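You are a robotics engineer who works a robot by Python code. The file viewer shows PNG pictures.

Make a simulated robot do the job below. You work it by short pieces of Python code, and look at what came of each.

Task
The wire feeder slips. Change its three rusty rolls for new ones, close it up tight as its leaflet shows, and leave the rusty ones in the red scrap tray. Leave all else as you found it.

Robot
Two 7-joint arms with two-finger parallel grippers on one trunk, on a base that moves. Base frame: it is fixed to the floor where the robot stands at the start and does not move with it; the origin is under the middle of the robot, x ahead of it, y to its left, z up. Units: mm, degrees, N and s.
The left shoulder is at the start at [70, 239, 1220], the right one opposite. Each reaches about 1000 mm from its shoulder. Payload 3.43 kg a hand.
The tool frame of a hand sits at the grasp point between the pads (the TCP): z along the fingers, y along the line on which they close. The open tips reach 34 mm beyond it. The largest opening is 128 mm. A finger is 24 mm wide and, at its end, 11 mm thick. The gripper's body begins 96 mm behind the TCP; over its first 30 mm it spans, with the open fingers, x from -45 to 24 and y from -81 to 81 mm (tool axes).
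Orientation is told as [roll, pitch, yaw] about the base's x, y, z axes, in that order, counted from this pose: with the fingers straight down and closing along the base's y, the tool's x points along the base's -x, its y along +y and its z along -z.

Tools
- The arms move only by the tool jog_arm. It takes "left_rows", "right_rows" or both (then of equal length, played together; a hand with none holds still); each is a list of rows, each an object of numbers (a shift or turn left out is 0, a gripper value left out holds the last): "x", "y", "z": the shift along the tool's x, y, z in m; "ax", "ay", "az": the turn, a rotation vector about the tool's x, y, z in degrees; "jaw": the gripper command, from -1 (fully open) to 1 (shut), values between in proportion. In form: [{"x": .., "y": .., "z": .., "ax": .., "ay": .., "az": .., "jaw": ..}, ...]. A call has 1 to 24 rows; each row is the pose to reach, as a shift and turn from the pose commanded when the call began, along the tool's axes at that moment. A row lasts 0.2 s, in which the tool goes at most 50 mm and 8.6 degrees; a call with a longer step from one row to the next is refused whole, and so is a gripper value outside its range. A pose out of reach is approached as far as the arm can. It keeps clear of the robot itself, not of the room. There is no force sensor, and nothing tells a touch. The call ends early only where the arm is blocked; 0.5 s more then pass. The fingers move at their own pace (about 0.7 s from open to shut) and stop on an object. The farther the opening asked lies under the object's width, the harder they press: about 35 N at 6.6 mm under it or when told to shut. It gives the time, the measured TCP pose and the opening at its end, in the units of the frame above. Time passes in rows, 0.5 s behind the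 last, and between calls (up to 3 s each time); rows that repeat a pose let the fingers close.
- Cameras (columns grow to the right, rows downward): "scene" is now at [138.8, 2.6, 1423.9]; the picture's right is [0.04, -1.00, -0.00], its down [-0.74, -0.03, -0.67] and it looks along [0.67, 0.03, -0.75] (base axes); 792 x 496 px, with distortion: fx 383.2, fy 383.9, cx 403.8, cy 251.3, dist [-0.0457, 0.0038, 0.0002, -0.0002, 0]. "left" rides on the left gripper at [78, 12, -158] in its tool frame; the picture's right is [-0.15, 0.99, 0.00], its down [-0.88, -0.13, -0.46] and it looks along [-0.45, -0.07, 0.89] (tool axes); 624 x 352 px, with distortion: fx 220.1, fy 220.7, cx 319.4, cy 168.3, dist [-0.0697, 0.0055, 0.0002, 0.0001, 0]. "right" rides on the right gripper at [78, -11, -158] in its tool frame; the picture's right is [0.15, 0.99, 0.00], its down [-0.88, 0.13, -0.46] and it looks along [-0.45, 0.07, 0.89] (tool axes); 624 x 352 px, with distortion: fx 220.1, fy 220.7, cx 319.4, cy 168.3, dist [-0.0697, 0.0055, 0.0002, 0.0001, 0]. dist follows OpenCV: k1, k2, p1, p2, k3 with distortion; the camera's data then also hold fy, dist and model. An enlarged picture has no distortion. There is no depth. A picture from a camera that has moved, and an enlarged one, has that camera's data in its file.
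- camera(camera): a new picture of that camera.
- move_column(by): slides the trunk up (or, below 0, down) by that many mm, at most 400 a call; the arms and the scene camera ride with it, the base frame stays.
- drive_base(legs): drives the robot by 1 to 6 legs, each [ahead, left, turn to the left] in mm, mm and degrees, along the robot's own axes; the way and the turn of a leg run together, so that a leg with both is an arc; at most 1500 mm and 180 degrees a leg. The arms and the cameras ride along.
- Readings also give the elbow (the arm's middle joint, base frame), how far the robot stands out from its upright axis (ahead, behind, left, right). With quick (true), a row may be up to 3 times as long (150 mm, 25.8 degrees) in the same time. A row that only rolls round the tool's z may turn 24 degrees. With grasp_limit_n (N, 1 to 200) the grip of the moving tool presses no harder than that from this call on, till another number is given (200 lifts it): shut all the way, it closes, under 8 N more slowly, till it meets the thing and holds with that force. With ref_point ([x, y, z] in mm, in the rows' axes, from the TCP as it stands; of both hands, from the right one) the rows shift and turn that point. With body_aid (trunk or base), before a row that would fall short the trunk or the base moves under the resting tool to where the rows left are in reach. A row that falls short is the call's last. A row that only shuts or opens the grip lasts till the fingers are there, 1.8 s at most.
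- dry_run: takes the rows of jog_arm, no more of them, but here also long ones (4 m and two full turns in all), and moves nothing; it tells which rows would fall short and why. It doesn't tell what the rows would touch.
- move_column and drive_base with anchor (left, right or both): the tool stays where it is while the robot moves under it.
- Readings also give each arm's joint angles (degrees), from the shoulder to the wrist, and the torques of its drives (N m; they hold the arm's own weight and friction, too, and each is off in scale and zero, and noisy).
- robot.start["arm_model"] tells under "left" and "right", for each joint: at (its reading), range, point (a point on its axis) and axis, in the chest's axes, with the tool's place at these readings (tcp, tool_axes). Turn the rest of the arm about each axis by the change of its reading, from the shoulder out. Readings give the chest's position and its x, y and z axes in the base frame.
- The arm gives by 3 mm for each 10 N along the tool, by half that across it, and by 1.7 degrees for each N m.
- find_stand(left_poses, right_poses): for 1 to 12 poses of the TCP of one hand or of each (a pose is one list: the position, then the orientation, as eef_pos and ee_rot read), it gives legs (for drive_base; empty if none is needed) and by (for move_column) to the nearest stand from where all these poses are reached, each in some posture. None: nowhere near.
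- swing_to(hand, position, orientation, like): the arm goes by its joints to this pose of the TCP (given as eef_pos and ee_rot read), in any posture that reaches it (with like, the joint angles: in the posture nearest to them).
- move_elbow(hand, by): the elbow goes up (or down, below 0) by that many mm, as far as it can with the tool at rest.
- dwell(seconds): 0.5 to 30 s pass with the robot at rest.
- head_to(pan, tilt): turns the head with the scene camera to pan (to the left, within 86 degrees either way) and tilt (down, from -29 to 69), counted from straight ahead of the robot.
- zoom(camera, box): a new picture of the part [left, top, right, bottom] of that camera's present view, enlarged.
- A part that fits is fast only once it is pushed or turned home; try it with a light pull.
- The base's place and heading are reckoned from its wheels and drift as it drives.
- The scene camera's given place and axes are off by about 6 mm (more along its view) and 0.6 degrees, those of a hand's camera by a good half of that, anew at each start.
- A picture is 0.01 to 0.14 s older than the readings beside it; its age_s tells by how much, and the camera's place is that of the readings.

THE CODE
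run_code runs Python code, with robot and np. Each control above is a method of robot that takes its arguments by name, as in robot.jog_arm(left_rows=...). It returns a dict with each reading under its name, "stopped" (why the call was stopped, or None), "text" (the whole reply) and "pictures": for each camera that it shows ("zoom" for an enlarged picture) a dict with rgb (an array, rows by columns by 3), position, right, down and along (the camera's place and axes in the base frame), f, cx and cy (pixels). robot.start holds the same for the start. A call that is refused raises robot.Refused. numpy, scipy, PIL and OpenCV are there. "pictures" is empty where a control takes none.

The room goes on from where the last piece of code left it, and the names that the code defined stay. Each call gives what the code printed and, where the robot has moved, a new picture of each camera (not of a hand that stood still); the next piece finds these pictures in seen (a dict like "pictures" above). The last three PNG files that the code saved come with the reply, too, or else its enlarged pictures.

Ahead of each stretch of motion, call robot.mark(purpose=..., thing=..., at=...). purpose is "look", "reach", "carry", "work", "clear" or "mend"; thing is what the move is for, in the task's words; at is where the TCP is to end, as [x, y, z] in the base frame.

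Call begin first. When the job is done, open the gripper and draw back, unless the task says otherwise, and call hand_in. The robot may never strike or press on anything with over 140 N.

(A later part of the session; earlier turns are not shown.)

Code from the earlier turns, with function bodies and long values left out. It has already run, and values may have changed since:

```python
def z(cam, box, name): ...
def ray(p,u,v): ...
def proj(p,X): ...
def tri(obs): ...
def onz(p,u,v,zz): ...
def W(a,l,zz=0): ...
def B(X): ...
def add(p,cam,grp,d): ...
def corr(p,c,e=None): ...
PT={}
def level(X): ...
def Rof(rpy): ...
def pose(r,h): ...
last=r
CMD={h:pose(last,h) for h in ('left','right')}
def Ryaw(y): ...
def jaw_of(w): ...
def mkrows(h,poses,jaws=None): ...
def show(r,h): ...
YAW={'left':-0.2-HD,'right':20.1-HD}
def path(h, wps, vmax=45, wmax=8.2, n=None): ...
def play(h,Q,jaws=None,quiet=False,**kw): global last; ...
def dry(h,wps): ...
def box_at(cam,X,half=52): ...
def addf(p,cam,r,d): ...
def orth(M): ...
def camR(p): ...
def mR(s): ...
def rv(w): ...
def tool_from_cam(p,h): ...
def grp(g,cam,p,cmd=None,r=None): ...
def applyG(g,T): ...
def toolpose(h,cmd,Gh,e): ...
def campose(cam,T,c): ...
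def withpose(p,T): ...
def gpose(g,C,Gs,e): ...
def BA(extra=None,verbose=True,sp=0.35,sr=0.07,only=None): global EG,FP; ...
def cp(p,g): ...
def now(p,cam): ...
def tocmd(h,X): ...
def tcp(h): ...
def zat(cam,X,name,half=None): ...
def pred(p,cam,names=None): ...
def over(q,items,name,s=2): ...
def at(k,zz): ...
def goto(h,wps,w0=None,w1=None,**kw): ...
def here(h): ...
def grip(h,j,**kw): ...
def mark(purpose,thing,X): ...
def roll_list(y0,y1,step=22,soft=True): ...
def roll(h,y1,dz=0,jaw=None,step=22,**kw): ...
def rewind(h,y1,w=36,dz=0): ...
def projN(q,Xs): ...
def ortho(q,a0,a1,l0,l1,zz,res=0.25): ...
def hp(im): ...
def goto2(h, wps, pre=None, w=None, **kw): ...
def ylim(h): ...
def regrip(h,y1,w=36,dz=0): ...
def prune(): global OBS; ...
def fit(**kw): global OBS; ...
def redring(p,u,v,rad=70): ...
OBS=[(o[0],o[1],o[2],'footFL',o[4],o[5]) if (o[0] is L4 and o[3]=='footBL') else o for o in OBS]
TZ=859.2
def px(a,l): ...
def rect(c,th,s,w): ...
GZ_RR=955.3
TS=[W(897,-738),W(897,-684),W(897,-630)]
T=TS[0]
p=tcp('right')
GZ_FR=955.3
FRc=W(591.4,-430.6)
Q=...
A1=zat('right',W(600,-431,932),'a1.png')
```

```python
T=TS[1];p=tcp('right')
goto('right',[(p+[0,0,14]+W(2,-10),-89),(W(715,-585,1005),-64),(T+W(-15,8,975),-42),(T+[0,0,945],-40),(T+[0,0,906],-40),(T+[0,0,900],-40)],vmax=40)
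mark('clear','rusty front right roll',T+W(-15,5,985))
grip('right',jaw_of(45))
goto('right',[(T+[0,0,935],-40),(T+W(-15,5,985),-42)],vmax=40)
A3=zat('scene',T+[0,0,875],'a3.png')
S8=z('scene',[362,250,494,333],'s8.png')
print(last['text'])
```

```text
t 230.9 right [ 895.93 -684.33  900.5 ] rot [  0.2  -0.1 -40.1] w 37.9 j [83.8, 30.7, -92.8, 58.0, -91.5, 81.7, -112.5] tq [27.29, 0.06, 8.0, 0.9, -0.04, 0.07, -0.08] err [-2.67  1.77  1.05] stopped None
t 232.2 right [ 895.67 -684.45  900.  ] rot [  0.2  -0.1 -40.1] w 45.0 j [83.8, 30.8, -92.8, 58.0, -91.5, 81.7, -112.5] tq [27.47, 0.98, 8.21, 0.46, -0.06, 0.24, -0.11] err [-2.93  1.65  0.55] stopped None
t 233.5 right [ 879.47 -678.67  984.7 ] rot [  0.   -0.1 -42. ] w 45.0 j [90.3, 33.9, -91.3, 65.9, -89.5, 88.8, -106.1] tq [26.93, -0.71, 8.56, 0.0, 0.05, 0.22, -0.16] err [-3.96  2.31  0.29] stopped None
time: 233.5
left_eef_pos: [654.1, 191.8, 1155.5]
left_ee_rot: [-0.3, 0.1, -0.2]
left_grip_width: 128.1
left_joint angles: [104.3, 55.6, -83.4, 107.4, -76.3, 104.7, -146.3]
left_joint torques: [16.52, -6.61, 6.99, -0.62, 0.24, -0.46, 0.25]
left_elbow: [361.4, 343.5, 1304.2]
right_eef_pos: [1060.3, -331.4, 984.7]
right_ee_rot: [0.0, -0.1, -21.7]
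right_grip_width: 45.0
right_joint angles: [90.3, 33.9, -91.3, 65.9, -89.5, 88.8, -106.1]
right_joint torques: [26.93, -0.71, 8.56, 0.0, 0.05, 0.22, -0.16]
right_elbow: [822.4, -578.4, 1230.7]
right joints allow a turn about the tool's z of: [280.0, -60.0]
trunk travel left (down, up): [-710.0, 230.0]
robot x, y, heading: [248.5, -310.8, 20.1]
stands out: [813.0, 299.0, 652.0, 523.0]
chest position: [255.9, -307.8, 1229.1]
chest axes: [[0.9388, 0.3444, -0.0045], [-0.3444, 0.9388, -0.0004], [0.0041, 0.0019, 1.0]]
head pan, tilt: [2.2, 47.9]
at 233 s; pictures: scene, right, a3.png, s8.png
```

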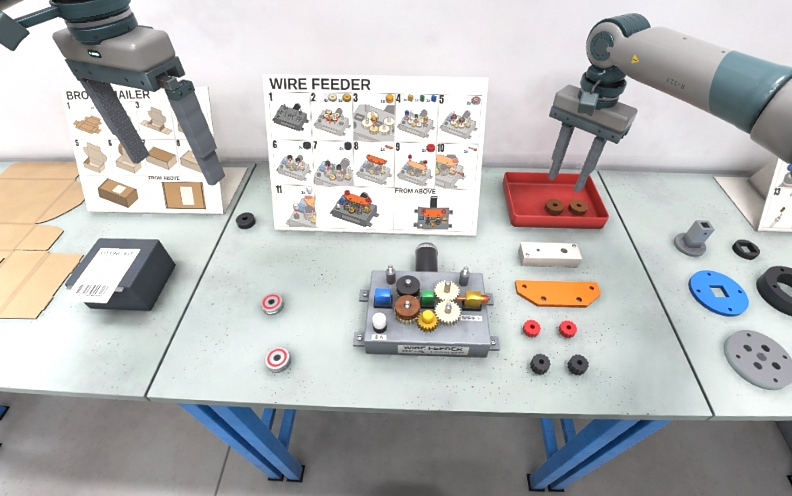

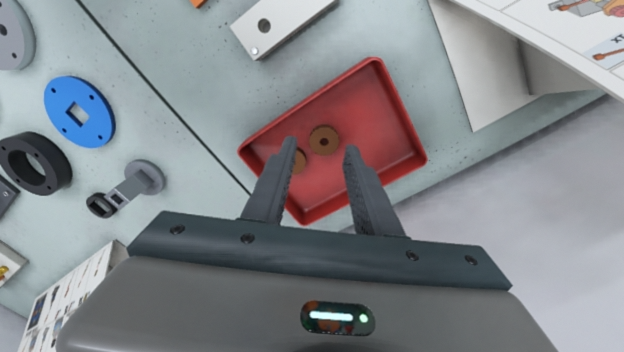

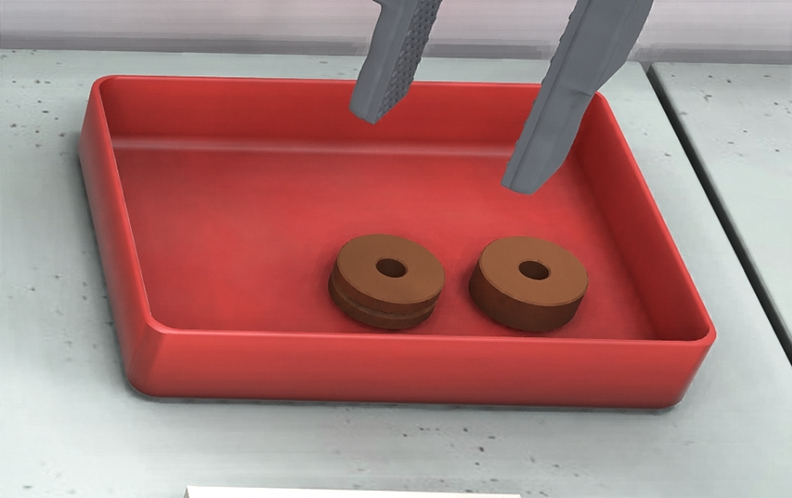

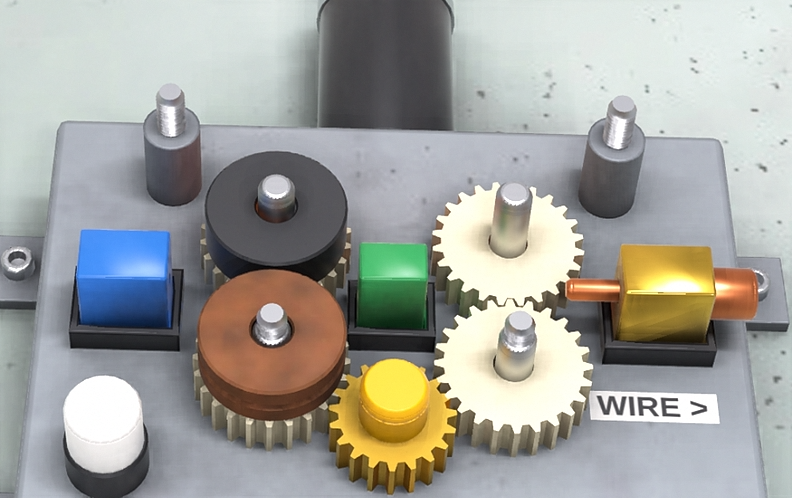

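```python
LB=at('pinL',0)+W(2.7,0)
mark('reach','clean rear left roll',LB+[0,0,GZ_RR])
Q=path('left',[(tocmd('left',p),y) for p,y in [(W(645,-290,1060),-5),(LB+W(0,10,1015),-0.6),(LB+[0,0,1000],-0.6),(LB+[0,0,985],-0.6)]],vmax=42)
play('left',Q,[jaw_of(w) for w in np.interp(np.arange(len(Q)),[0,6],[128,48])])
L5=zat('left',at('pinL',935),'l5.png');print(pred(L5,'left'));grp('l5','left',L5);last5=last
L5b=zat('left',W(595,-400,935),'l5b.png',75);print(pred(L5b,'left'))
A3=z('scene',[350,240,482,323],'a3.png')
```

```text
t 236.9 left [ 635.79 -367.5   986.2 ] rot [ 0.2  0.1 -0.6] w 48.3 j [91.4, 19.2, -92.9, 112.0, -89.9, 87.4, -87.8] tq [21.35, -1.87, 7.17, 1.2, 0.31, -0.29, 0.11] err [1.64 1.27 0.26] stopped None
{'blueBL': [617.8, 56.7], 'pinL': [313.4, 186.3], 'redL': [523.6, 347.2], 'greenBL': [160.6, 113.5], 'greenBR': [54.4, 129.7], 'greenFL': [145.7, 41.4], 'greenFR': [37.8, 59.7]}
{'blackL': [449.7, 161.0], 'blackR': [157.3, 206.2], 'blueFR': [578.7, 182.4], 'pinL': [478.7, 315.5], 'yellow': [302.4, 89.8], 'brFR': [164.7, 312.4], 'greenBL': [376.4, 266.7], 'greenBR': [305.3, 277.6], 'greenFL': [366.5, 218.5], 'greenFR': [294.2, 230.7], 'rBR': [235.7, 340.7], 'rFR': [185.1, 182.1], 'shR': [178.0, 190.3], 'tip': [165.1, 266.7]}
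at 237 s; pictures: scene, left, l5.png, l5b.png, a3.png
```

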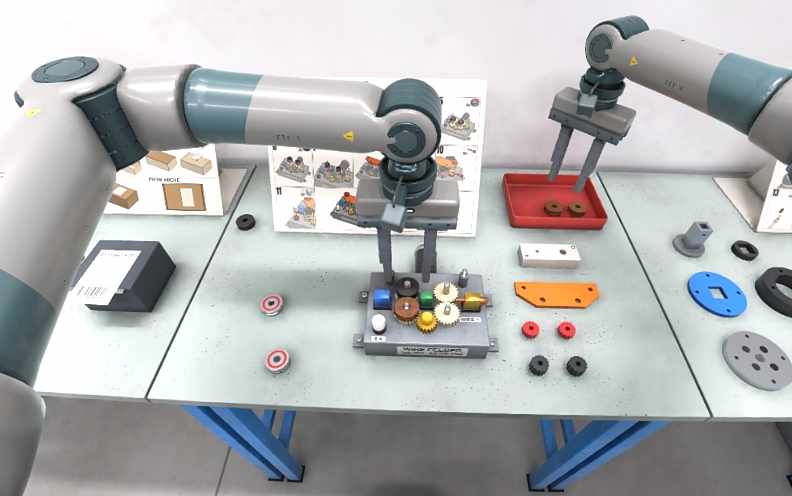

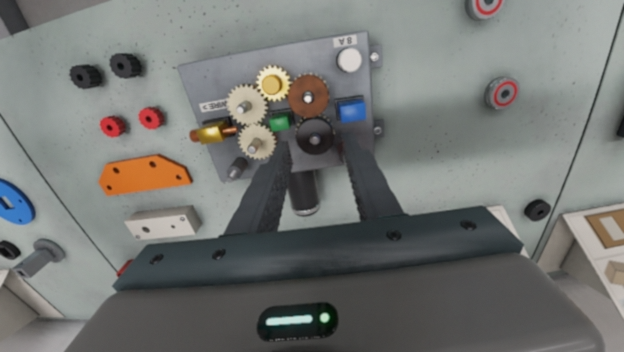

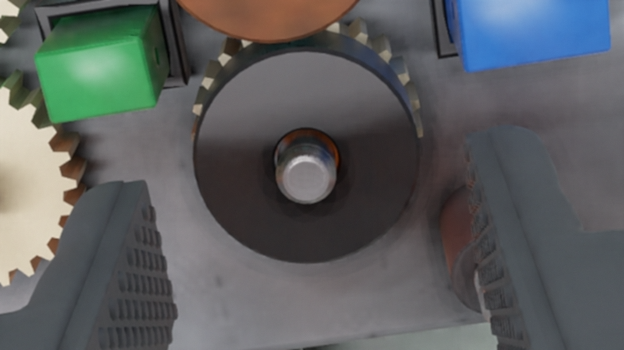

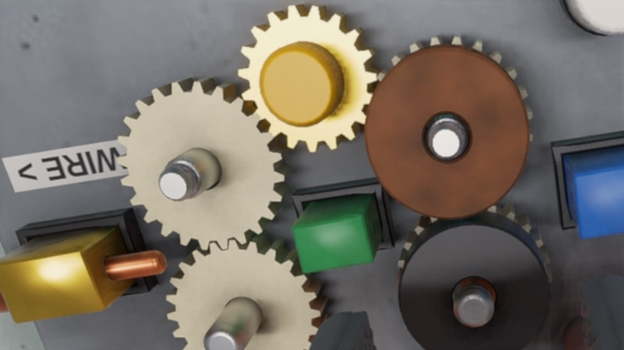

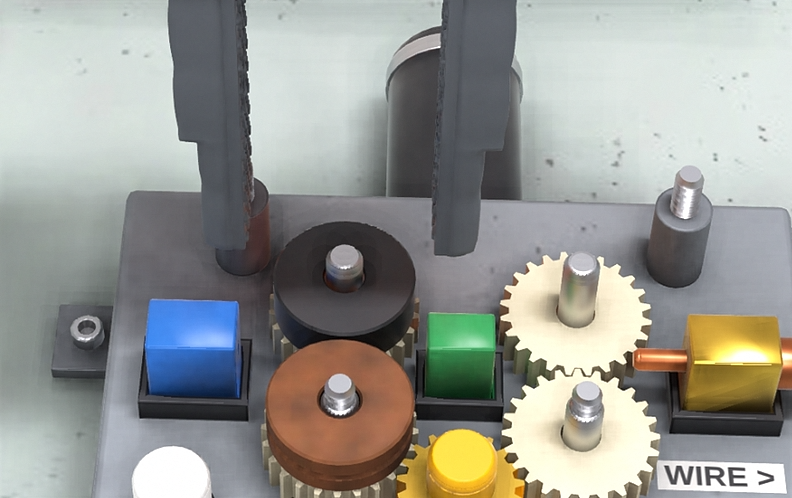

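```python
add(L5,'left','l5',dict(pinL=(306,179),blueBL=(610,48),greenBL=(155,106),greenBR=(52,124)))
add(L5b,'left','l5',dict(pinL=(474,311),shL=(446,143),shR=(173,186),yellow=(296.5,86),pinR=(220.5,345)))
addf(L5,'left',last5,{(1,-1):(145,181),(1,1):(465,137)})
fit(only=['l5','l1','pinL','pinR','shR','shL','roll1','roll2','roll3','studR','blackL','blackR'])
LB=at('pinL',0)+W(2.7,0)
goto('left',[(LB+[0,0,972],-0.6),(LB+[0,0,GZ_RR],-0.6)],n=4)
A1=zat('left',at('pinL',932),'a1.png');print(pred(A1,'left'))
if abs(last['left_eef_pos'][2]-GZ_RR)<3:
    r=grip('left',1.0)
    LB_CMD=here('left').copy()
    LREF0=z('left',[262,125,366,184],'lref0.png')
    if 35<r['left_grip_width']<41:
        mark('carry','clean rear left roll',W(700,30,1040))
        h0=here('left')
        play('left',[h0+[0,0,d,0] for d in (2,8,17,28,36)])
        LREF=z('left',[262,125,366,184],'lref.png')
```

```text
scene [-4.47  3.47 -5.77 -0.53  0.37  0.43] +- [2.02 2.6  1.35 0.24 0.19 0.12]
left [1.67 0.16 1.92 0.01 0.24 0.2 ] +- [0.41 0.6  0.76 0.14 0.1  0.08]
right [-1.06 -2.16 -3.18  0.08 -0.03 -0.03] +- [0.31 0.52 0.75 0.11 0.08 0.07]
G {'left': array([ 0.8 ,  1.94, -0.24,  0.06,  0.05,  0.07]), 'right': array([-2.26,  0.91,  1.52,  0.03,  0.14,  0.07])} F [11.6   0.82  0.03] [0.08 0.11 0.67]
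l1 [-0.14 -0.16 -0.27  0.    0.01 -0.01]
l5 [ 0.15  0.19  0.26  0.04  0.03 -0.02]
blackL [ 591.97 -367.46  953.22] +- [0.33 0.32 0.9 ]
blackR [ 591.43 -431.47  953.13] +- [0.34 0.33 0.91]
pinL [ 631.91 -367.94  939.96] +- [0.32 0.31 0.9 ]
pinR [ 631.26 -431.95  940.06] +- [0.34 0.31 0.91]
roll1 [ 631.57 -127.58  872.72] +- [0.56 0.56 1.12]
roll2 [ 526.31 -163.35  873.37] +- [0.53 0.54 1.05]
roll3 [842.77 -15.   870.15] +- [1.4  0.89 2.47]
shL [ 591.81 -367.63  938.62] +- [0.44 0.36 1.21]
shR [ 591.25 -431.63  938.55] +- [0.39 0.35 1.06]
studR [ 656.84 -462.29  947.31] +- [0.51 0.34 1.09]
rms 0.700618522158477 [('l1', 'white', [-0.5, 2.7]), ('s4', 'brMR', [0.5, -2.3]), ('r4', 'brFR', [-2.4, -0.6]), ('r4', 'greenFR', [-2.5, -1.3])]
fing [-0.19  1.1  -0.71 -0.52 -0.98 -0.34 -0.24  0.67  0.24  0.73 -0.26 -0.39
 -0.72  0.84  0.28  0.66 -0.24  0.58 -0.07 -0.59  0.57  0.35  0.53 -0.46
 -0.09 -0.43  0.51 -2.09]
t 238.1 left [ 632.96 -368.8   956.2 ] rot [ 0.2  0.1 -0.6] w 48.3 j [88.8, 18.9, -94.7, 111.9, -93.1, 85.9, -87.3] tq [21.89, -2.47, 6.97, 1.13, 0.06, -0.38, 0.31] err [-0.28  0.77  0.69] stopped None
{'pinL': [311.6, 196.7], 'greenBL': [136.3, 112.6], 'greenBR': [16.1, 131.9], 'greenFL': [117.5, 32.2]}
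t 239.0 left [ 632.9  -368.68  955.9 ] rot [ 0.3  0.2 -0.7] w 38.2 j [88.8, 18.9, -94.7, 111.8, -93.1, 86.0, -87.4] tq [21.11, -1.67, 6.92, 0.67, 0.28, -0.33, 0.25] err [-0.34  0.9   0.39] stopped None
t 240.5 left [ 634.15 -368.18  990.8 ] rot [ 0.3  0.2 -0.6] w 38.2 j [91.5, 18.9, -92.4, 112.2, -89.5, 88.0, -87.3] tq [21.1, -3.1, 6.92, -0.73, 0.35, -0.08, 0.05] err [ 0.91  1.4  -0.71] stopped None
at 241 s; pictures: scene, left, a1.png, lref0.png, lref.png
```

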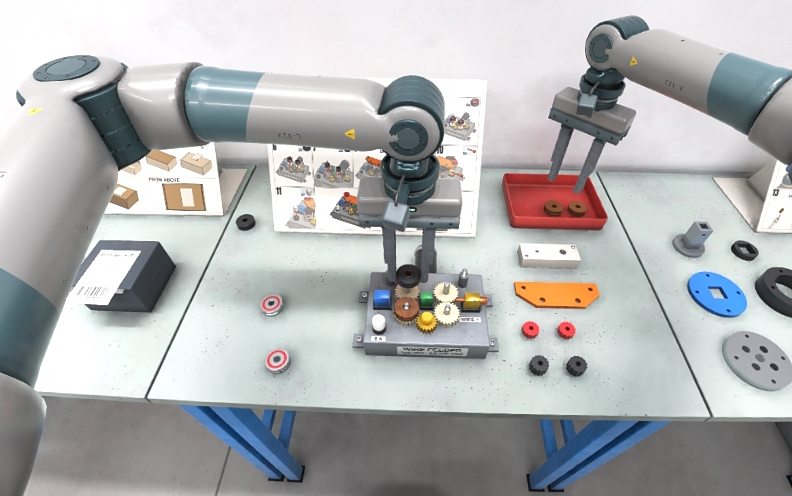

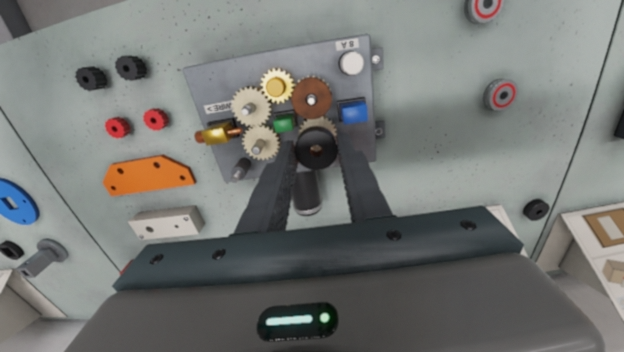

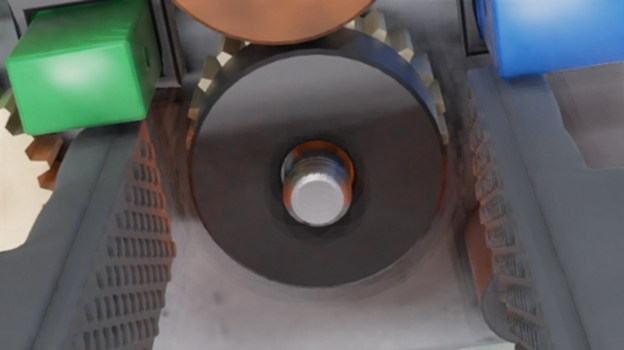

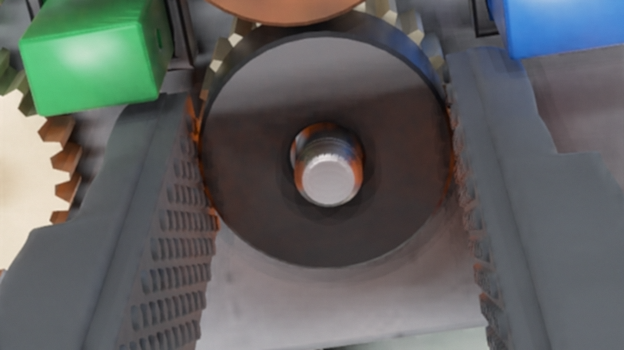

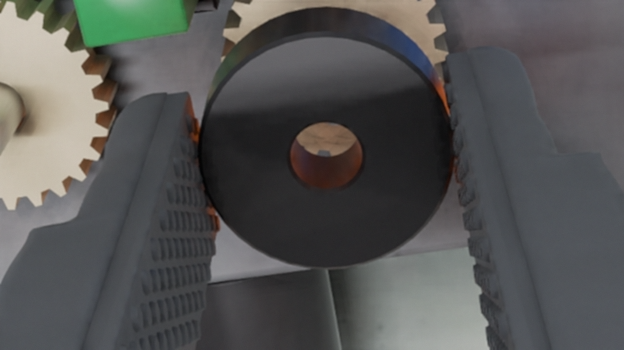

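```python
def play2(QL,QR,JL=None,JR=None,**kw):
    global last
    n=max(len(QL),len(QR));assert n<=24
    def pad(Q,J):
        J=list(J) if J is not None else [None]*len(Q)
        return list(Q)+[Q[-1]]*(n-len(Q)),J+[J[-1]]*(n-len(J))
    QL,JL=pad(QL,JL);QR,JR=pad(QR,JR)
    PL=[(q[:3],Ryaw(q[3])) for q in QL];PR=[(q[:3],Ryaw(q[3])) for q in QR]
    r=robot.jog_arm(left_rows=mkrows('left',PL,JL),right_rows=mkrows('right',PR,JR),**kw);last=r
    if r['stopped']:
        print('STOPPED',r['text']);CMD['left']=pose(r,'left');CMD['right']=pose(r,'right');return r
    CMD['left'],CMD['right']=PL[-1],PR[-1];YAW['left'],YAW['right']=QL[-1][3],QR[-1][3]
    show(r,'left');show(r,'right');return r
def cpath(h,wps,**kw): return path(h,[(tocmd(h,p),y) for p,y in wps],**kw)
LWAIT=W(690,110,1060)
FLc=W(591.9,-367.6)
mark('reach','rusty front left roll',FLc+[0,0,GZ_FR])
p=tcp('left')
QL=cpath('left',[(p+W(0,12,18),-0.6),(W(650,-200,1045),-0.6),(LWAIT,-0.6)],vmax=44)
QR=cpath('right',[(W(730,-600,1010),-62),(W(630,-450,1010),-84),(FLc+W(6,-12,1003),-90.6),(FLc+[0,0,990],-90.6),(FLc+[0,0,977],-90.6)],vmax=34)
print(len(QL),len(QR))
play2(QL,QR,None,[jaw_of(43)]*len(QR))
A1=zat('right',W(605,-368,935),'a1.png');print(pred(A1,'right'))
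```

```text
13 15
t 245.0 left [ 687.73  109.29 1059.9 ] rot [ 0.   0.  -0.7] w 38.2 j [96.2, 69.5, -88.1, 100.0, -86.7, 97.1, -149.8] tq [14.5, -5.1, 8.33, -0.89, 0.28, -0.17, -0.03] err [-1.4   0.85  0.28] stopped None
t 245.0 right [ 590.36 -366.37  976.4 ] rot [  0.    0.  -90.4] w 43.3 j [89.5, 16.2, -92.6, 117.2, -92.0, 87.6, 11.5] tq [22.57, -0.38, 9.32, 0.68, -0.08, 0.16, -0.19] err [-3.43  2.89  0.97] stopped None
{'blackL': [231.2, 208.3], 'blueFR': [335.2, 14.1], 'pinL': [471.0, 209.0], 'yellow': [112.7, 308.2], 'greenBL': [356.0, 304.2], 'greenFL': [286.2, 299.4], 'shL': [229.8, 172.8]}
at 245 s; pictures: scene, right, left, a1.png
```

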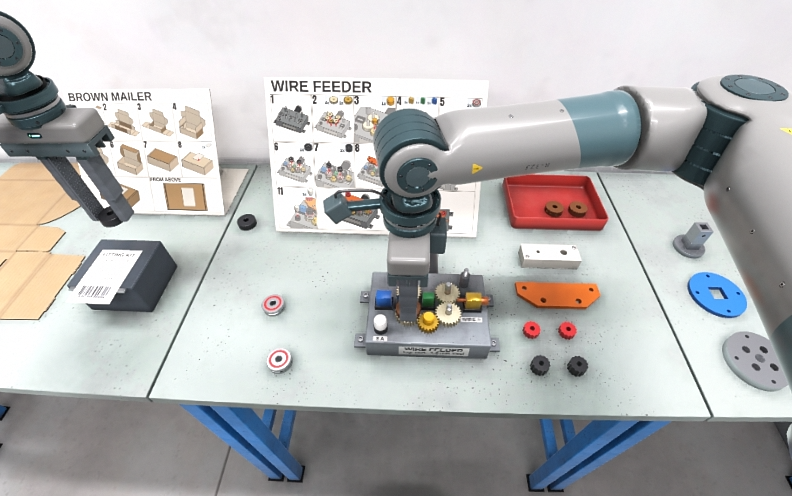

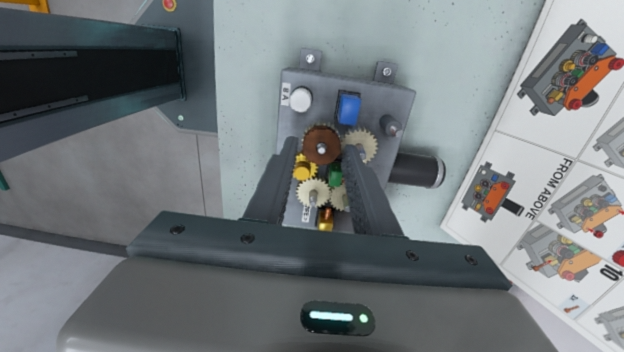

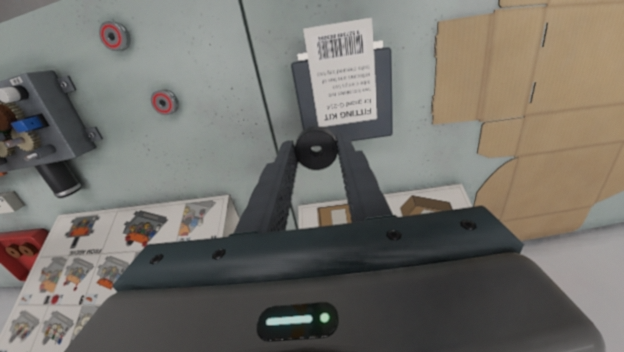

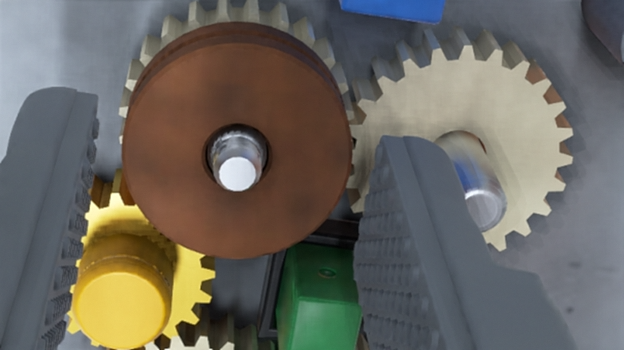

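```python
FLc2=FLc+W(1.1,-0.2)
goto('right',[(FLc2+[0,0,974],-90.6),(FLc2+[0,0,GZ_FR],-90.6)],n=4)
A1=zat('right',W(600,-368,932),'a1.png');print(pred(A1,'right'))
if abs(last['right_eef_pos'][2]-GZ_FR)<3:
    r=grip('right',1.0)
    FL_CMD=here('right').copy()
    if 35<r['right_grip_width']<41:
        mark('carry','rusty front left roll',TS[2]+[0,0,900])
        h0=here('right')
        play('right',[h0+[0,0,d,0] for d in (2,8,17,28,36)])
        A2=z('right',[270,125,374,184],'a2.png');FLREF=A2
        A3=z('scene',[362,250,494,333],'a3.png')
```

```text
t 246.4 right [ 592.44 -367.67  954.7 ] rot [  0.    0.  -90.4] w 43.3 j [87.6, 16.0, -94.1, 116.7, -94.5, 86.7, 11.2] tq [21.92, -0.93, 8.9, 1.23, -0.2, 0.05, -0.14] err [-2.5   1.82  0.97] stopped None
{'blackL': [259.9, 227.9], 'blueFR': [375.2, 11.7], 'pinL': [524.6, 224.1], 'yellow': [131.4, 327.7], 'greenBL': [397.4, 324.4], 'greenFL': [321.1, 320.2], 'shL': [258.9, 184.6]}
t 247.2 right [ 592.38 -367.55  954.6 ] rot [ -0.3   0.  -90.4] w 38.1 j [87.6, 16.0, -94.1, 116.5, -94.3, 86.7, 11.1] tq [22.32, -0.91, 9.59, 0.38, -0.11, 0.3, -0.08] err [-2.56  1.95  0.87] stopped None
t 248.7 right [ 593.09 -367.06  991.4 ] rot [ -0.2  -0.1 -90.4] w 38.1 j [90.4, 16.1, -91.5, 116.8, -90.3, 88.6, 11.0] tq [22.99, -0.7, 10.16, -0.16, -0.02, 0.26, -0.15] err [-1.85  2.43  1.67] stopped None
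at 249 s; pictures: scene, right, a1.png, a2.png, a3.png
```

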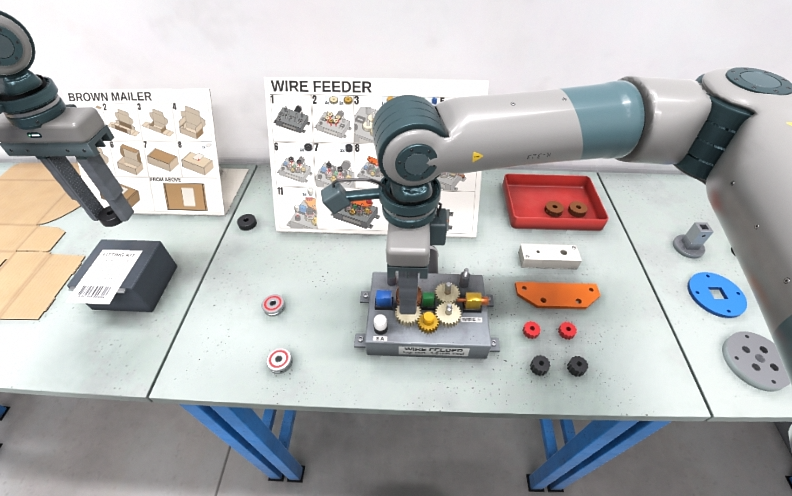

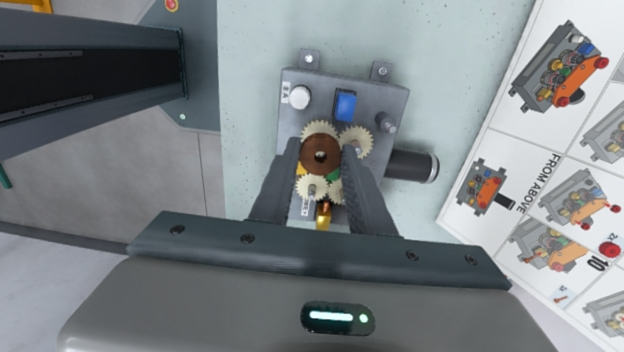

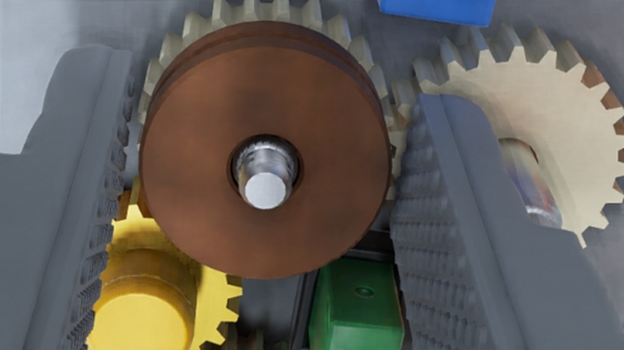

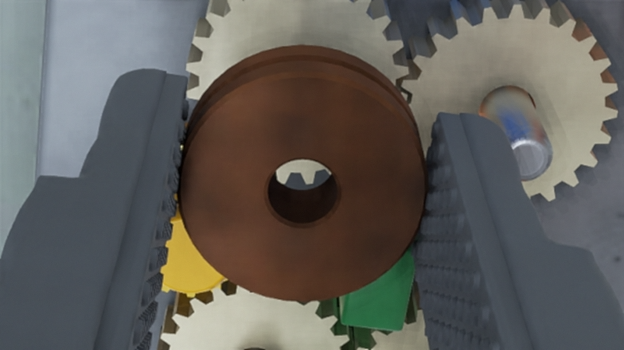

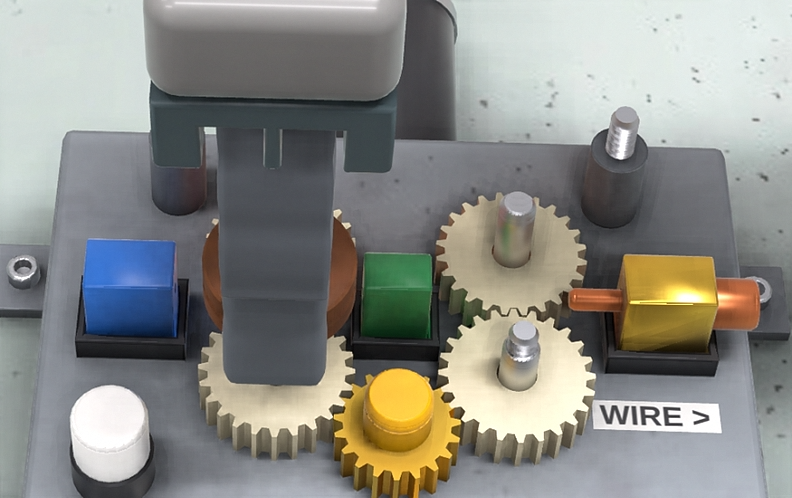

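```python
T=TS[2];p=tcp('right')
goto('right',[(p+[0,0,14]+W(2,-10),-89),(W(660,-520,1008),-66),(W(760,-615,1000),-46),(T+W(-15,0,975),-37),(T+[0,0,945],-36),(T+[0,0,906],-36),(T+[0,0,900],-36)],vmax=42)
mark('clear','rusty front left roll',T+W(-15,0,985))
grip('right',jaw_of(45))
GZ_N=TZ+37.3
N1=at('roll1',0)
mark('reach','first new drive roll',N1+[0,0,GZ_N])
wp=[(T+[0,0,935],-36),(T+W(-15,0,985),-36),(W(740,-590,1015),-40),(W(650,-420,1020),-48),(W(632,-240,1005),-58),(N1+W(0,-12,960),-64),(N1+[0,0,940],-65),(N1+[0,0,920],-65)]
rr=robot.dry_run(right_rows=mkrows('right',[(tocmd('right',p_),Ryaw(y_)) for p_,y_ in wp]));print(rr['text'])
if 'short' not in rr['text']:
    Q=cpath('right',wp,vmax=44);print(len(Q))
    play('right',Q,[jaw_of(w) for w in np.interp(np.arange(len(Q)),[3,9],[45,54])])
    A1=zat('right',PT['roll1'],'a1.png');print(pred(A1,'right'),redring(A1,312,176,130))
    A3=zat('scene',TS[1]+[0,0,875],'a3.png')
```

```text
t 252.2 right [ 895.23 -630.87  901.  ] rot [  0.    0.  -36.1] w 38.1 j [82.8, 26.9, -91.2, 59.0, -93.4, 82.6, -111.6] tq [28.07, -0.34, 8.59, 0.65, -0.04, 0.1, -0.12] err [-3.51  1.26  1.57] stopped None
t 253.0 right [ 895.1  -630.93  901.6 ] rot [ -0.1   0.  -36.1] w 45.2 j [82.8, 26.7, -91.2, 58.8, -93.3, 82.7, -111.7] tq [28.24, 0.71, 8.23, 1.05, -0.2, 0.14, -0.13] err [-3.64  1.2   2.17] stopped None
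every row is in reach
19
t 257.4 right [ 632.26 -128.    918.8 ] rot [  0.1  -0.2 -64.8] w 54.1 j [85.0, -16.4, -96.5, 74.0, -93.6, 83.8, -24.5] tq [21.8, -2.16, 9.03, 0.76, -0.17, 0.09, -0.08] err [-1.6   1.36  0.61] stopped None
numpy/_core/fromnumeric.py:3860: RuntimeWarning: Mean of empty slice.
  return _methods._mean(a, axis=axis, dtype=dtype,
numpy/_core/_methods.py:144: RuntimeWarning: invalid value encountered in scalar divide
  ret = ret.dtype.type(ret / rcount)
{'roll1': [314.8, 176.8]} nan
at 258 s; pictures: scene, right, a1.png, a3.png
```

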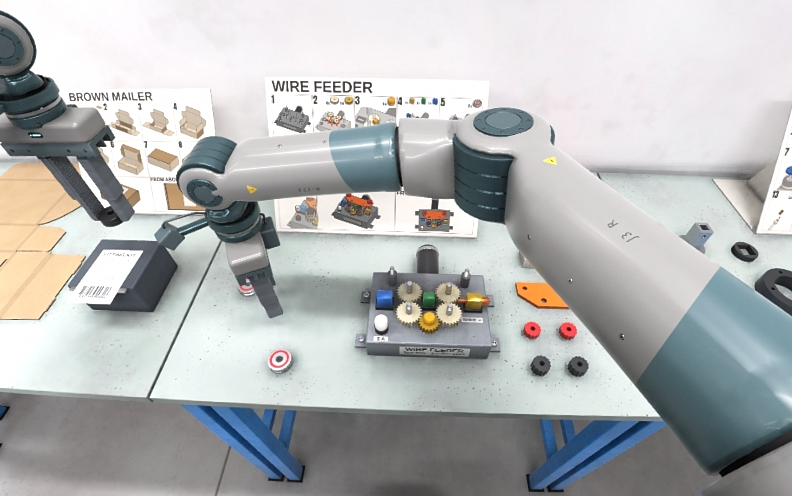

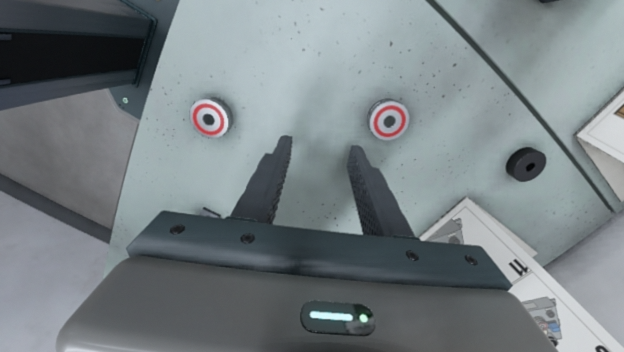

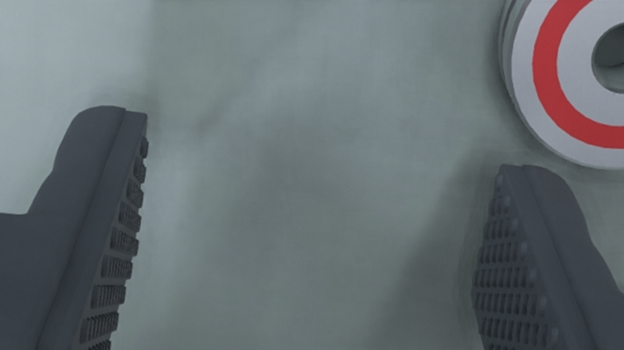

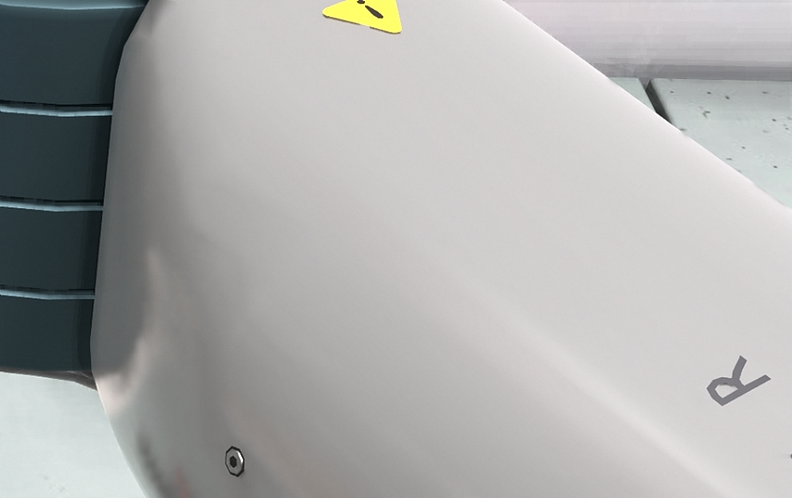

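```python
print(last['text'])
A1=z('right',[337,90,441,149],'a1.png');c=redring(A1,312,176,150);X1=onz(now(A1,'right'),*c,873.2);print(c,B(X1))
A2=z('right',[158,88,262,147],'a2.png');c=redring(A2,312,176,150);X2=onz(now(A2,'right'),*c,873.2);print(c,B(X2),B(PT['roll2']))
A3=z('right',[474,135,578,194],'a3.png');print(pred(A3,'right'))
```

```text
time: 257.4
left_eef_pos: [607.6, 341.2, 1060.4]
left_ee_rot: [0.1, 0.0, 19.6]
left_grip_width: 38.2
left_joint angles: [96.9, 69.4, -89.0, 100.0, -86.6, 96.9, -149.7]
left_joint torques: [15.64, -4.52, 7.74, -0.56, 0.17, -0.43, 0.03]
left_elbow: [269.2, 368.4, 1255.9]
right_eef_pos: [637.4, 99.3, 918.8]
right_ee_rot: [0.1, -0.2, -44.5]
right_grip_width: 54.1
right_joint angles: [85.0, -16.4, -96.5, 74.0, -93.6, 83.8, -24.5]
right_joint torques: [21.8, -2.16, 9.03, 0.76, -0.17, 0.09, -0.08]
right_elbow: [721.7, -228.3, 1193.5]
right joints allow a turn about the tool's z of: [200.0, -140.0]
trunk travel left (down, up): [-714.0, 226.0]
robot x, y, heading: [248.5, -310.8, 20.1]
stands out: [612.0, 299.0, 704.0, 310.0]
chest position: [254.2, -304.9, 1234.7]
chest axes: [[0.9388, 0.3443, -0.004], [-0.3443, 0.9388, -0.0028], [0.0028, 0.004, 1.0]]
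head pan, tilt: [2.2, 47.9]
[308.7 189.6] [672.1 -68.5 873.2]
[313.3 190.7] [ 524.9 -162.9  873.2] [ 526.3 -163.3  873.4]
{'roll3': [313.4, 186.4]}
at 258 s; pictures: a1.png, a2.png, a3.png
```

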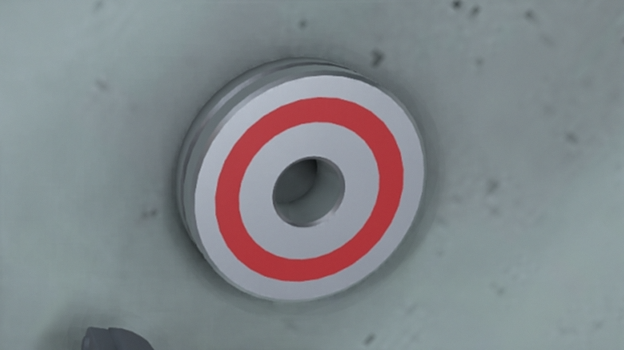

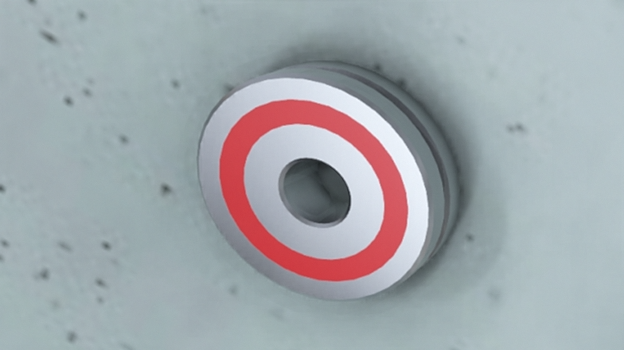

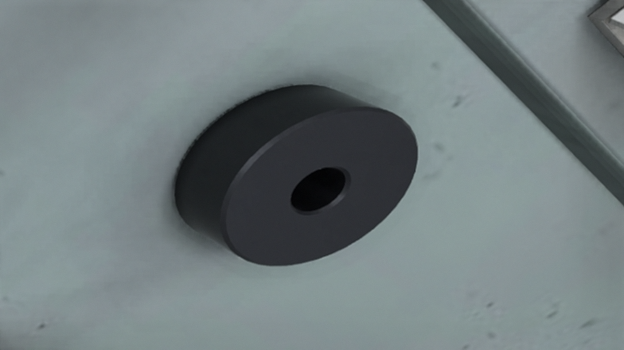

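```python
N1=np.r_[X1[:2],0]+W(0.7,-0.2)
PT['roll1']=N1+[0,0,873.2]
OBS=[o for o in OBS if o[3]!='roll1']
wp=[((N1+W(632,-128))/2+[0,0,926],-57),(N1+[0,0,920],-50)]
rr=robot.dry_run(right_rows=mkrows('right',[(tocmd('right',p_),Ryaw(y_)) for p_,y_ in wp+[(N1+[0,0,GZ_N],-50)]]));print(rr['text'])
if 'short' not in rr['text']:
    mark('mend','first new drive roll',N1+[0,0,GZ_N])
    goto('right',wp,vmax=22)
    A1=zat('right',PT['roll1'],'a1.png');c=redring(A1,312,176,150);X1=onz(now(A1,'right'),*c,873.2);print(c,B(X1),B(tcp('right')))
```

```text
right hand would fall short: row 2, 3 (row 2: joint 2 at its end (1 is at the shoulder); short by 25.0 mm and 5.0 degrees; no clear posture reaches the last pose from here; it does with the base 71.0 mm ahead and 71.0 to the left; it does with the tool turned by [14.0, 4.0, 0.0] degrees about the base axes; with body_aid the robot looks for a place from which the rows are in reach)
at 258 s; pictures: scene
```

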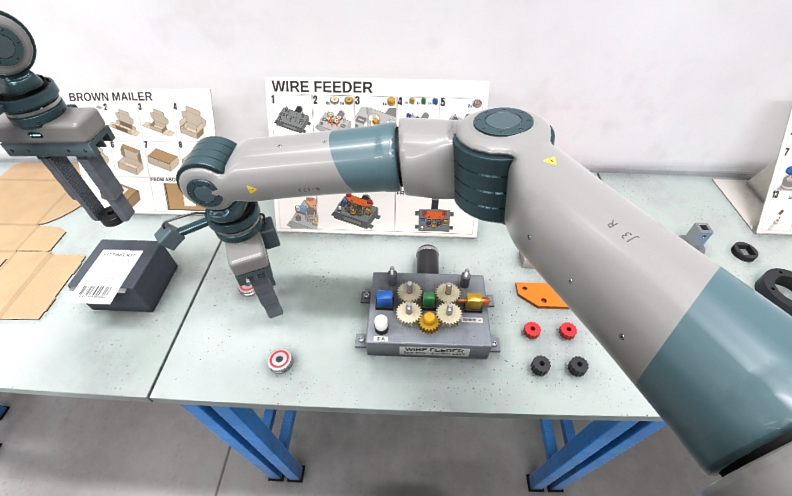

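```python
N2=np.r_[X2[:2],0]+W(0.7,-0.2)
wp=[((N2+W(632,-128))/2+[0,0,928],-72),(N2+[0,0,920],-80)]
rr=robot.dry_run(right_rows=mkrows('right',[(tocmd('right',p_),Ryaw(y_)) for p_,y_ in wp+[(N2+[0,0,GZ_N],-80)]]));print(rr['text'])
if 'short' not in rr['text']:
    mark('reach','second new drive roll',N2+[0,0,GZ_N])
    goto('right',wp,vmax=26)
    A1=zat('right',PT['roll2'],'a1.png');c=redring(A1,312,176,150);X2=onz(now(A1,'right'),*c,873.2);print(c,B(X2),B(tcp('right')))
```

```text
every row is in reach
t 259.5 right [ 524.09 -164.76  918.6 ] rot [  0.2   0.  -80. ] w 54.1 j [84.8, -12.7, -97.5, 97.5, -96.4, 84.3, 10.8] tq [19.69, -2.06, 10.23, 1.1, 0.0, 0.22, -0.18] err [-3.74  0.05  0.59] stopped None
[320.1 174.8] [ 527.4 -162.6  873.2] [ 525.6 -163.1  920. ]
at 259 s; pictures: scene, right, a1.png
```

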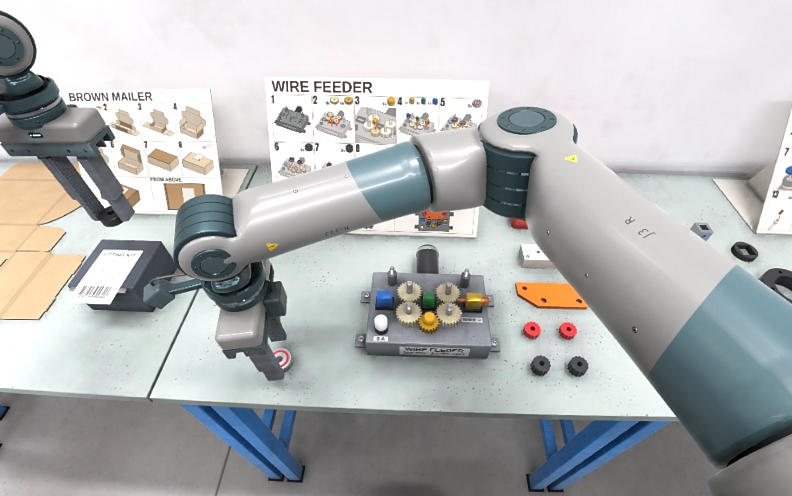

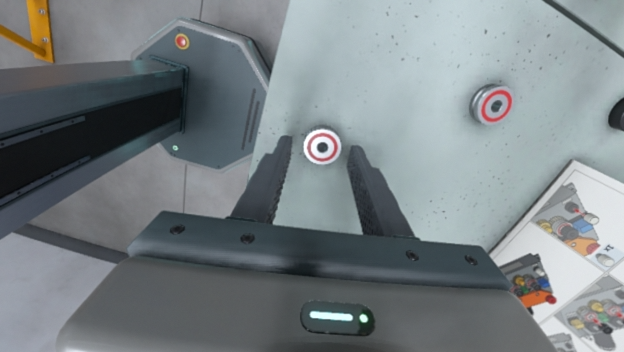

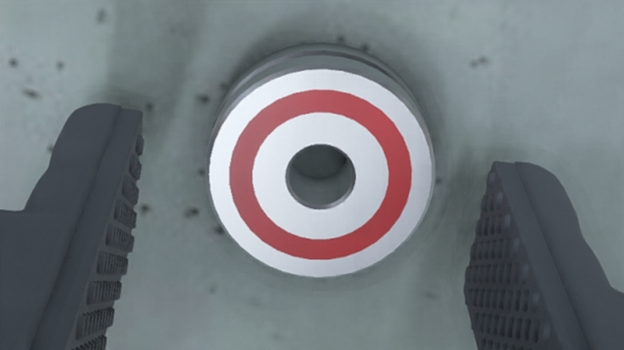

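```python
N2=np.r_[X2[:2],0]
goto('right',[(N2+[0,0,GZ_N],-80)],n=3)
r=grip('right',1.0)
if 35<r['right_grip_width']<41:
    mark('carry','new drive roll',FLc2+[0,0,GZ_FR])
    hov=FL_CMD+[0,0,27,0]
    Q=path('right',[(tocmd('right',N2+[0,0,915]),-80),(tocmd('right',N2+W(8,-20,985)),-83),(tocmd('right',W(570,-290,1010)),-88),(hov[:3]+W(-2,10,22),-90.6),(hov[:3]+[0,0,8],-90.6),(hov[:3],-90.6)],vmax=34)
    play('right',Q)
    A2=z('right',[270,125,374,184],'a2.png');c=redring(A2,305,190,150);print(c)
    A1=z('right',[280,70,430,190],'a1.png');print(pred(A1,'right'))
    A3=z('scene',[362,250,494,333],'a3.png')
```

```text
t 260.6 right [ 525.49 -162.72  895.  ] rot [  0.1   0.  -79.9] w 54.1 j [82.9, -13.1, -99.4, 95.9, -98.1, 82.9, 9.8] tq [19.81, -1.88, 9.75, 1.1, -0.11, 0.06, -0.18] err [-4.25  1.53  0.49] stopped None
t 261.6 right [ 525.8  -162.73  894.7 ] rot [  0.   -0.1 -79.9] w 37.7 j [82.9, -13.1, -99.4, 95.7, -98.0, 83.0, 9.7] tq [20.08, -2.22, 9.84, 1.09, -0.06, 0.18, -0.16] err [-3.93  1.52  0.19] stopped None
t 264.2 right [ 591.35 -367.16  983.6 ] rot [  0.2  -0.1 -90.6] w 37.7 j [89.6, 16.0, -91.8, 117.3, -91.7, 88.4, 11.8] tq [21.94, 0.3, 9.47, 0.95, -0.2, 0.01, -0.16] err [-3.59  2.33  2.87] stopped None
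[301.8 197.8]
{'blackL': [206.6, 246.5], 'blueBL': [313.7, 89.6], 'blueFL': [270.6, 81.0], 'blueFR': [255.2, 155.9], 'pinL': [318.9, 247.3], 'redL': [432.0, 190.7], 'white': [145.4, 93.4], 'yellow': [151.6, 294.3], 'greenBL': [265.4, 292.3], 'greenBR': [257.7, 332.2], 'greenFL': [232.7, 289.9], 'greenFR': [226.2, 330.1], 'footBL': [394.4, 7.2], 'shL': [206.2, 230.3]}
at 264 s; pictures: scene, right, a2.png, a1.png, a3.png
```

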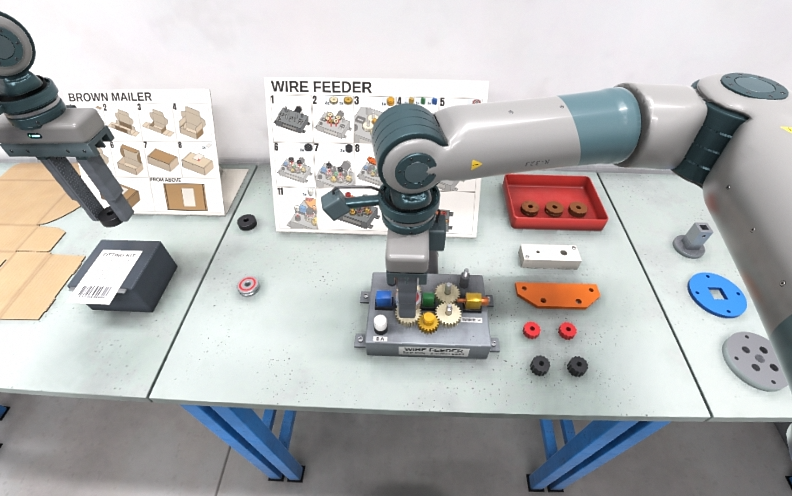

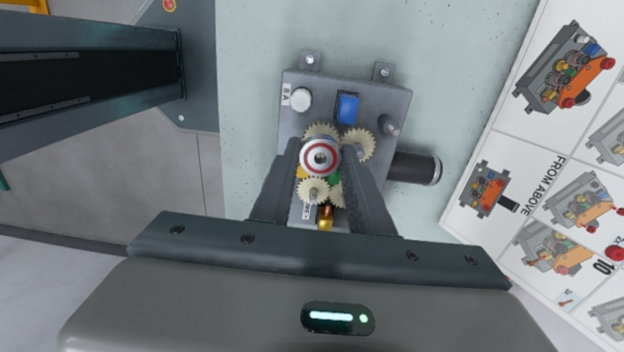

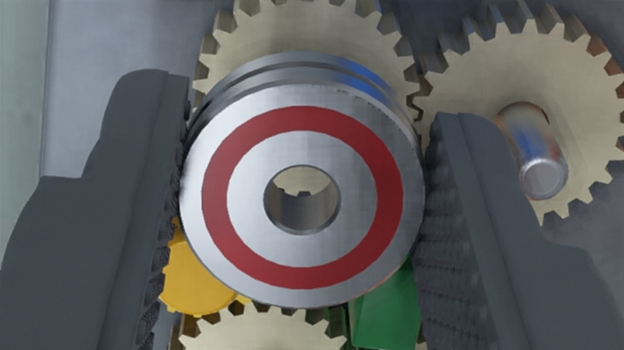

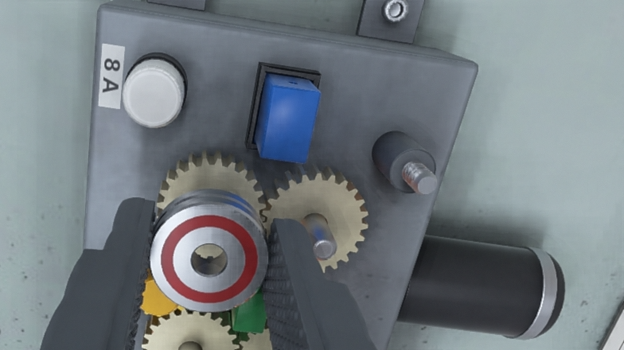

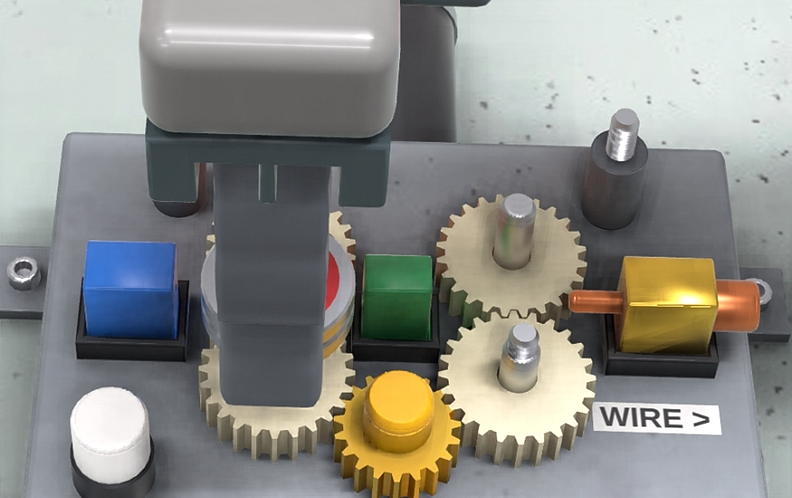

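```python
def handoff(p,cam,obs):
    q=now(p,cam);ds=[PT[k]-onz(q,u,v,PT[k][2]) for k,(u,v) in obs.items()]
    with np.printoptions(precision=2,suppress=True): print('hand off',[B(d)[:2] for d in ds])
    return np.mean(ds,0)
def held(p,cam,u,v,dz):
    return onz(now(p,cam),u,v,tcp(cam)[2]-dz)
d=handoff(A2,'right',dict(pinL=(544,180)))
d1=handoff(A1,'right',dict(pinL=(324,250),footBL=(396,8),white=(153,96)))
Hc=held(A2,'right',302,199,23.3)
with np.printoptions(precision=2,suppress=True):
    print(B(Hc-tcp('right')),B(Hc+d-PT['shL']))
```

```text
hand off [array([-2.52,  0.95])]
hand off [array([-2.  ,  0.78]), array([-0.73,  0.21]), array([-2.53,  0.47])]
[  0.03  -1.66 -23.3 ] [-1.24 -0.92 20.38]
at 264 s; pictures: none, as the robot has not moved
```

```python
base=FL_CMD+np.r_[W(1.2,0.7),0]
play('right',[base+[0,0,d,0] for d in (25,20,15,11,9)])
A2=z('right',[270,125,374,184],'a2.png');print(pred(A2,'right'))
A3=z('scene',[362,250,494,333],'a3.png')
```

```text
t 265.4 right [ 593.4  -367.39  967.4 ] rot [  0.2   0.  -90.5] w 37.7 j [88.1, 16.1, -92.9, 116.7, -93.6, 87.7, 11.1] tq [19.61, -0.09, 7.36, -0.11, -0.26, -0.06, -0.18] err [-2.74  1.41  4.67] stopped None
{'blackL': [287.9, 223.7], 'blueFR': [397.6, 18.7], 'pinL': [540.5, 221.8], 'yellow': [166.5, 322.6], 'greenBL': [420.4, 319.0], 'greenFL': [347.3, 314.7], 'shL': [287.5, 184.1]}
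at 265 s; pictures: scene, right, a2.png, a3.png
```

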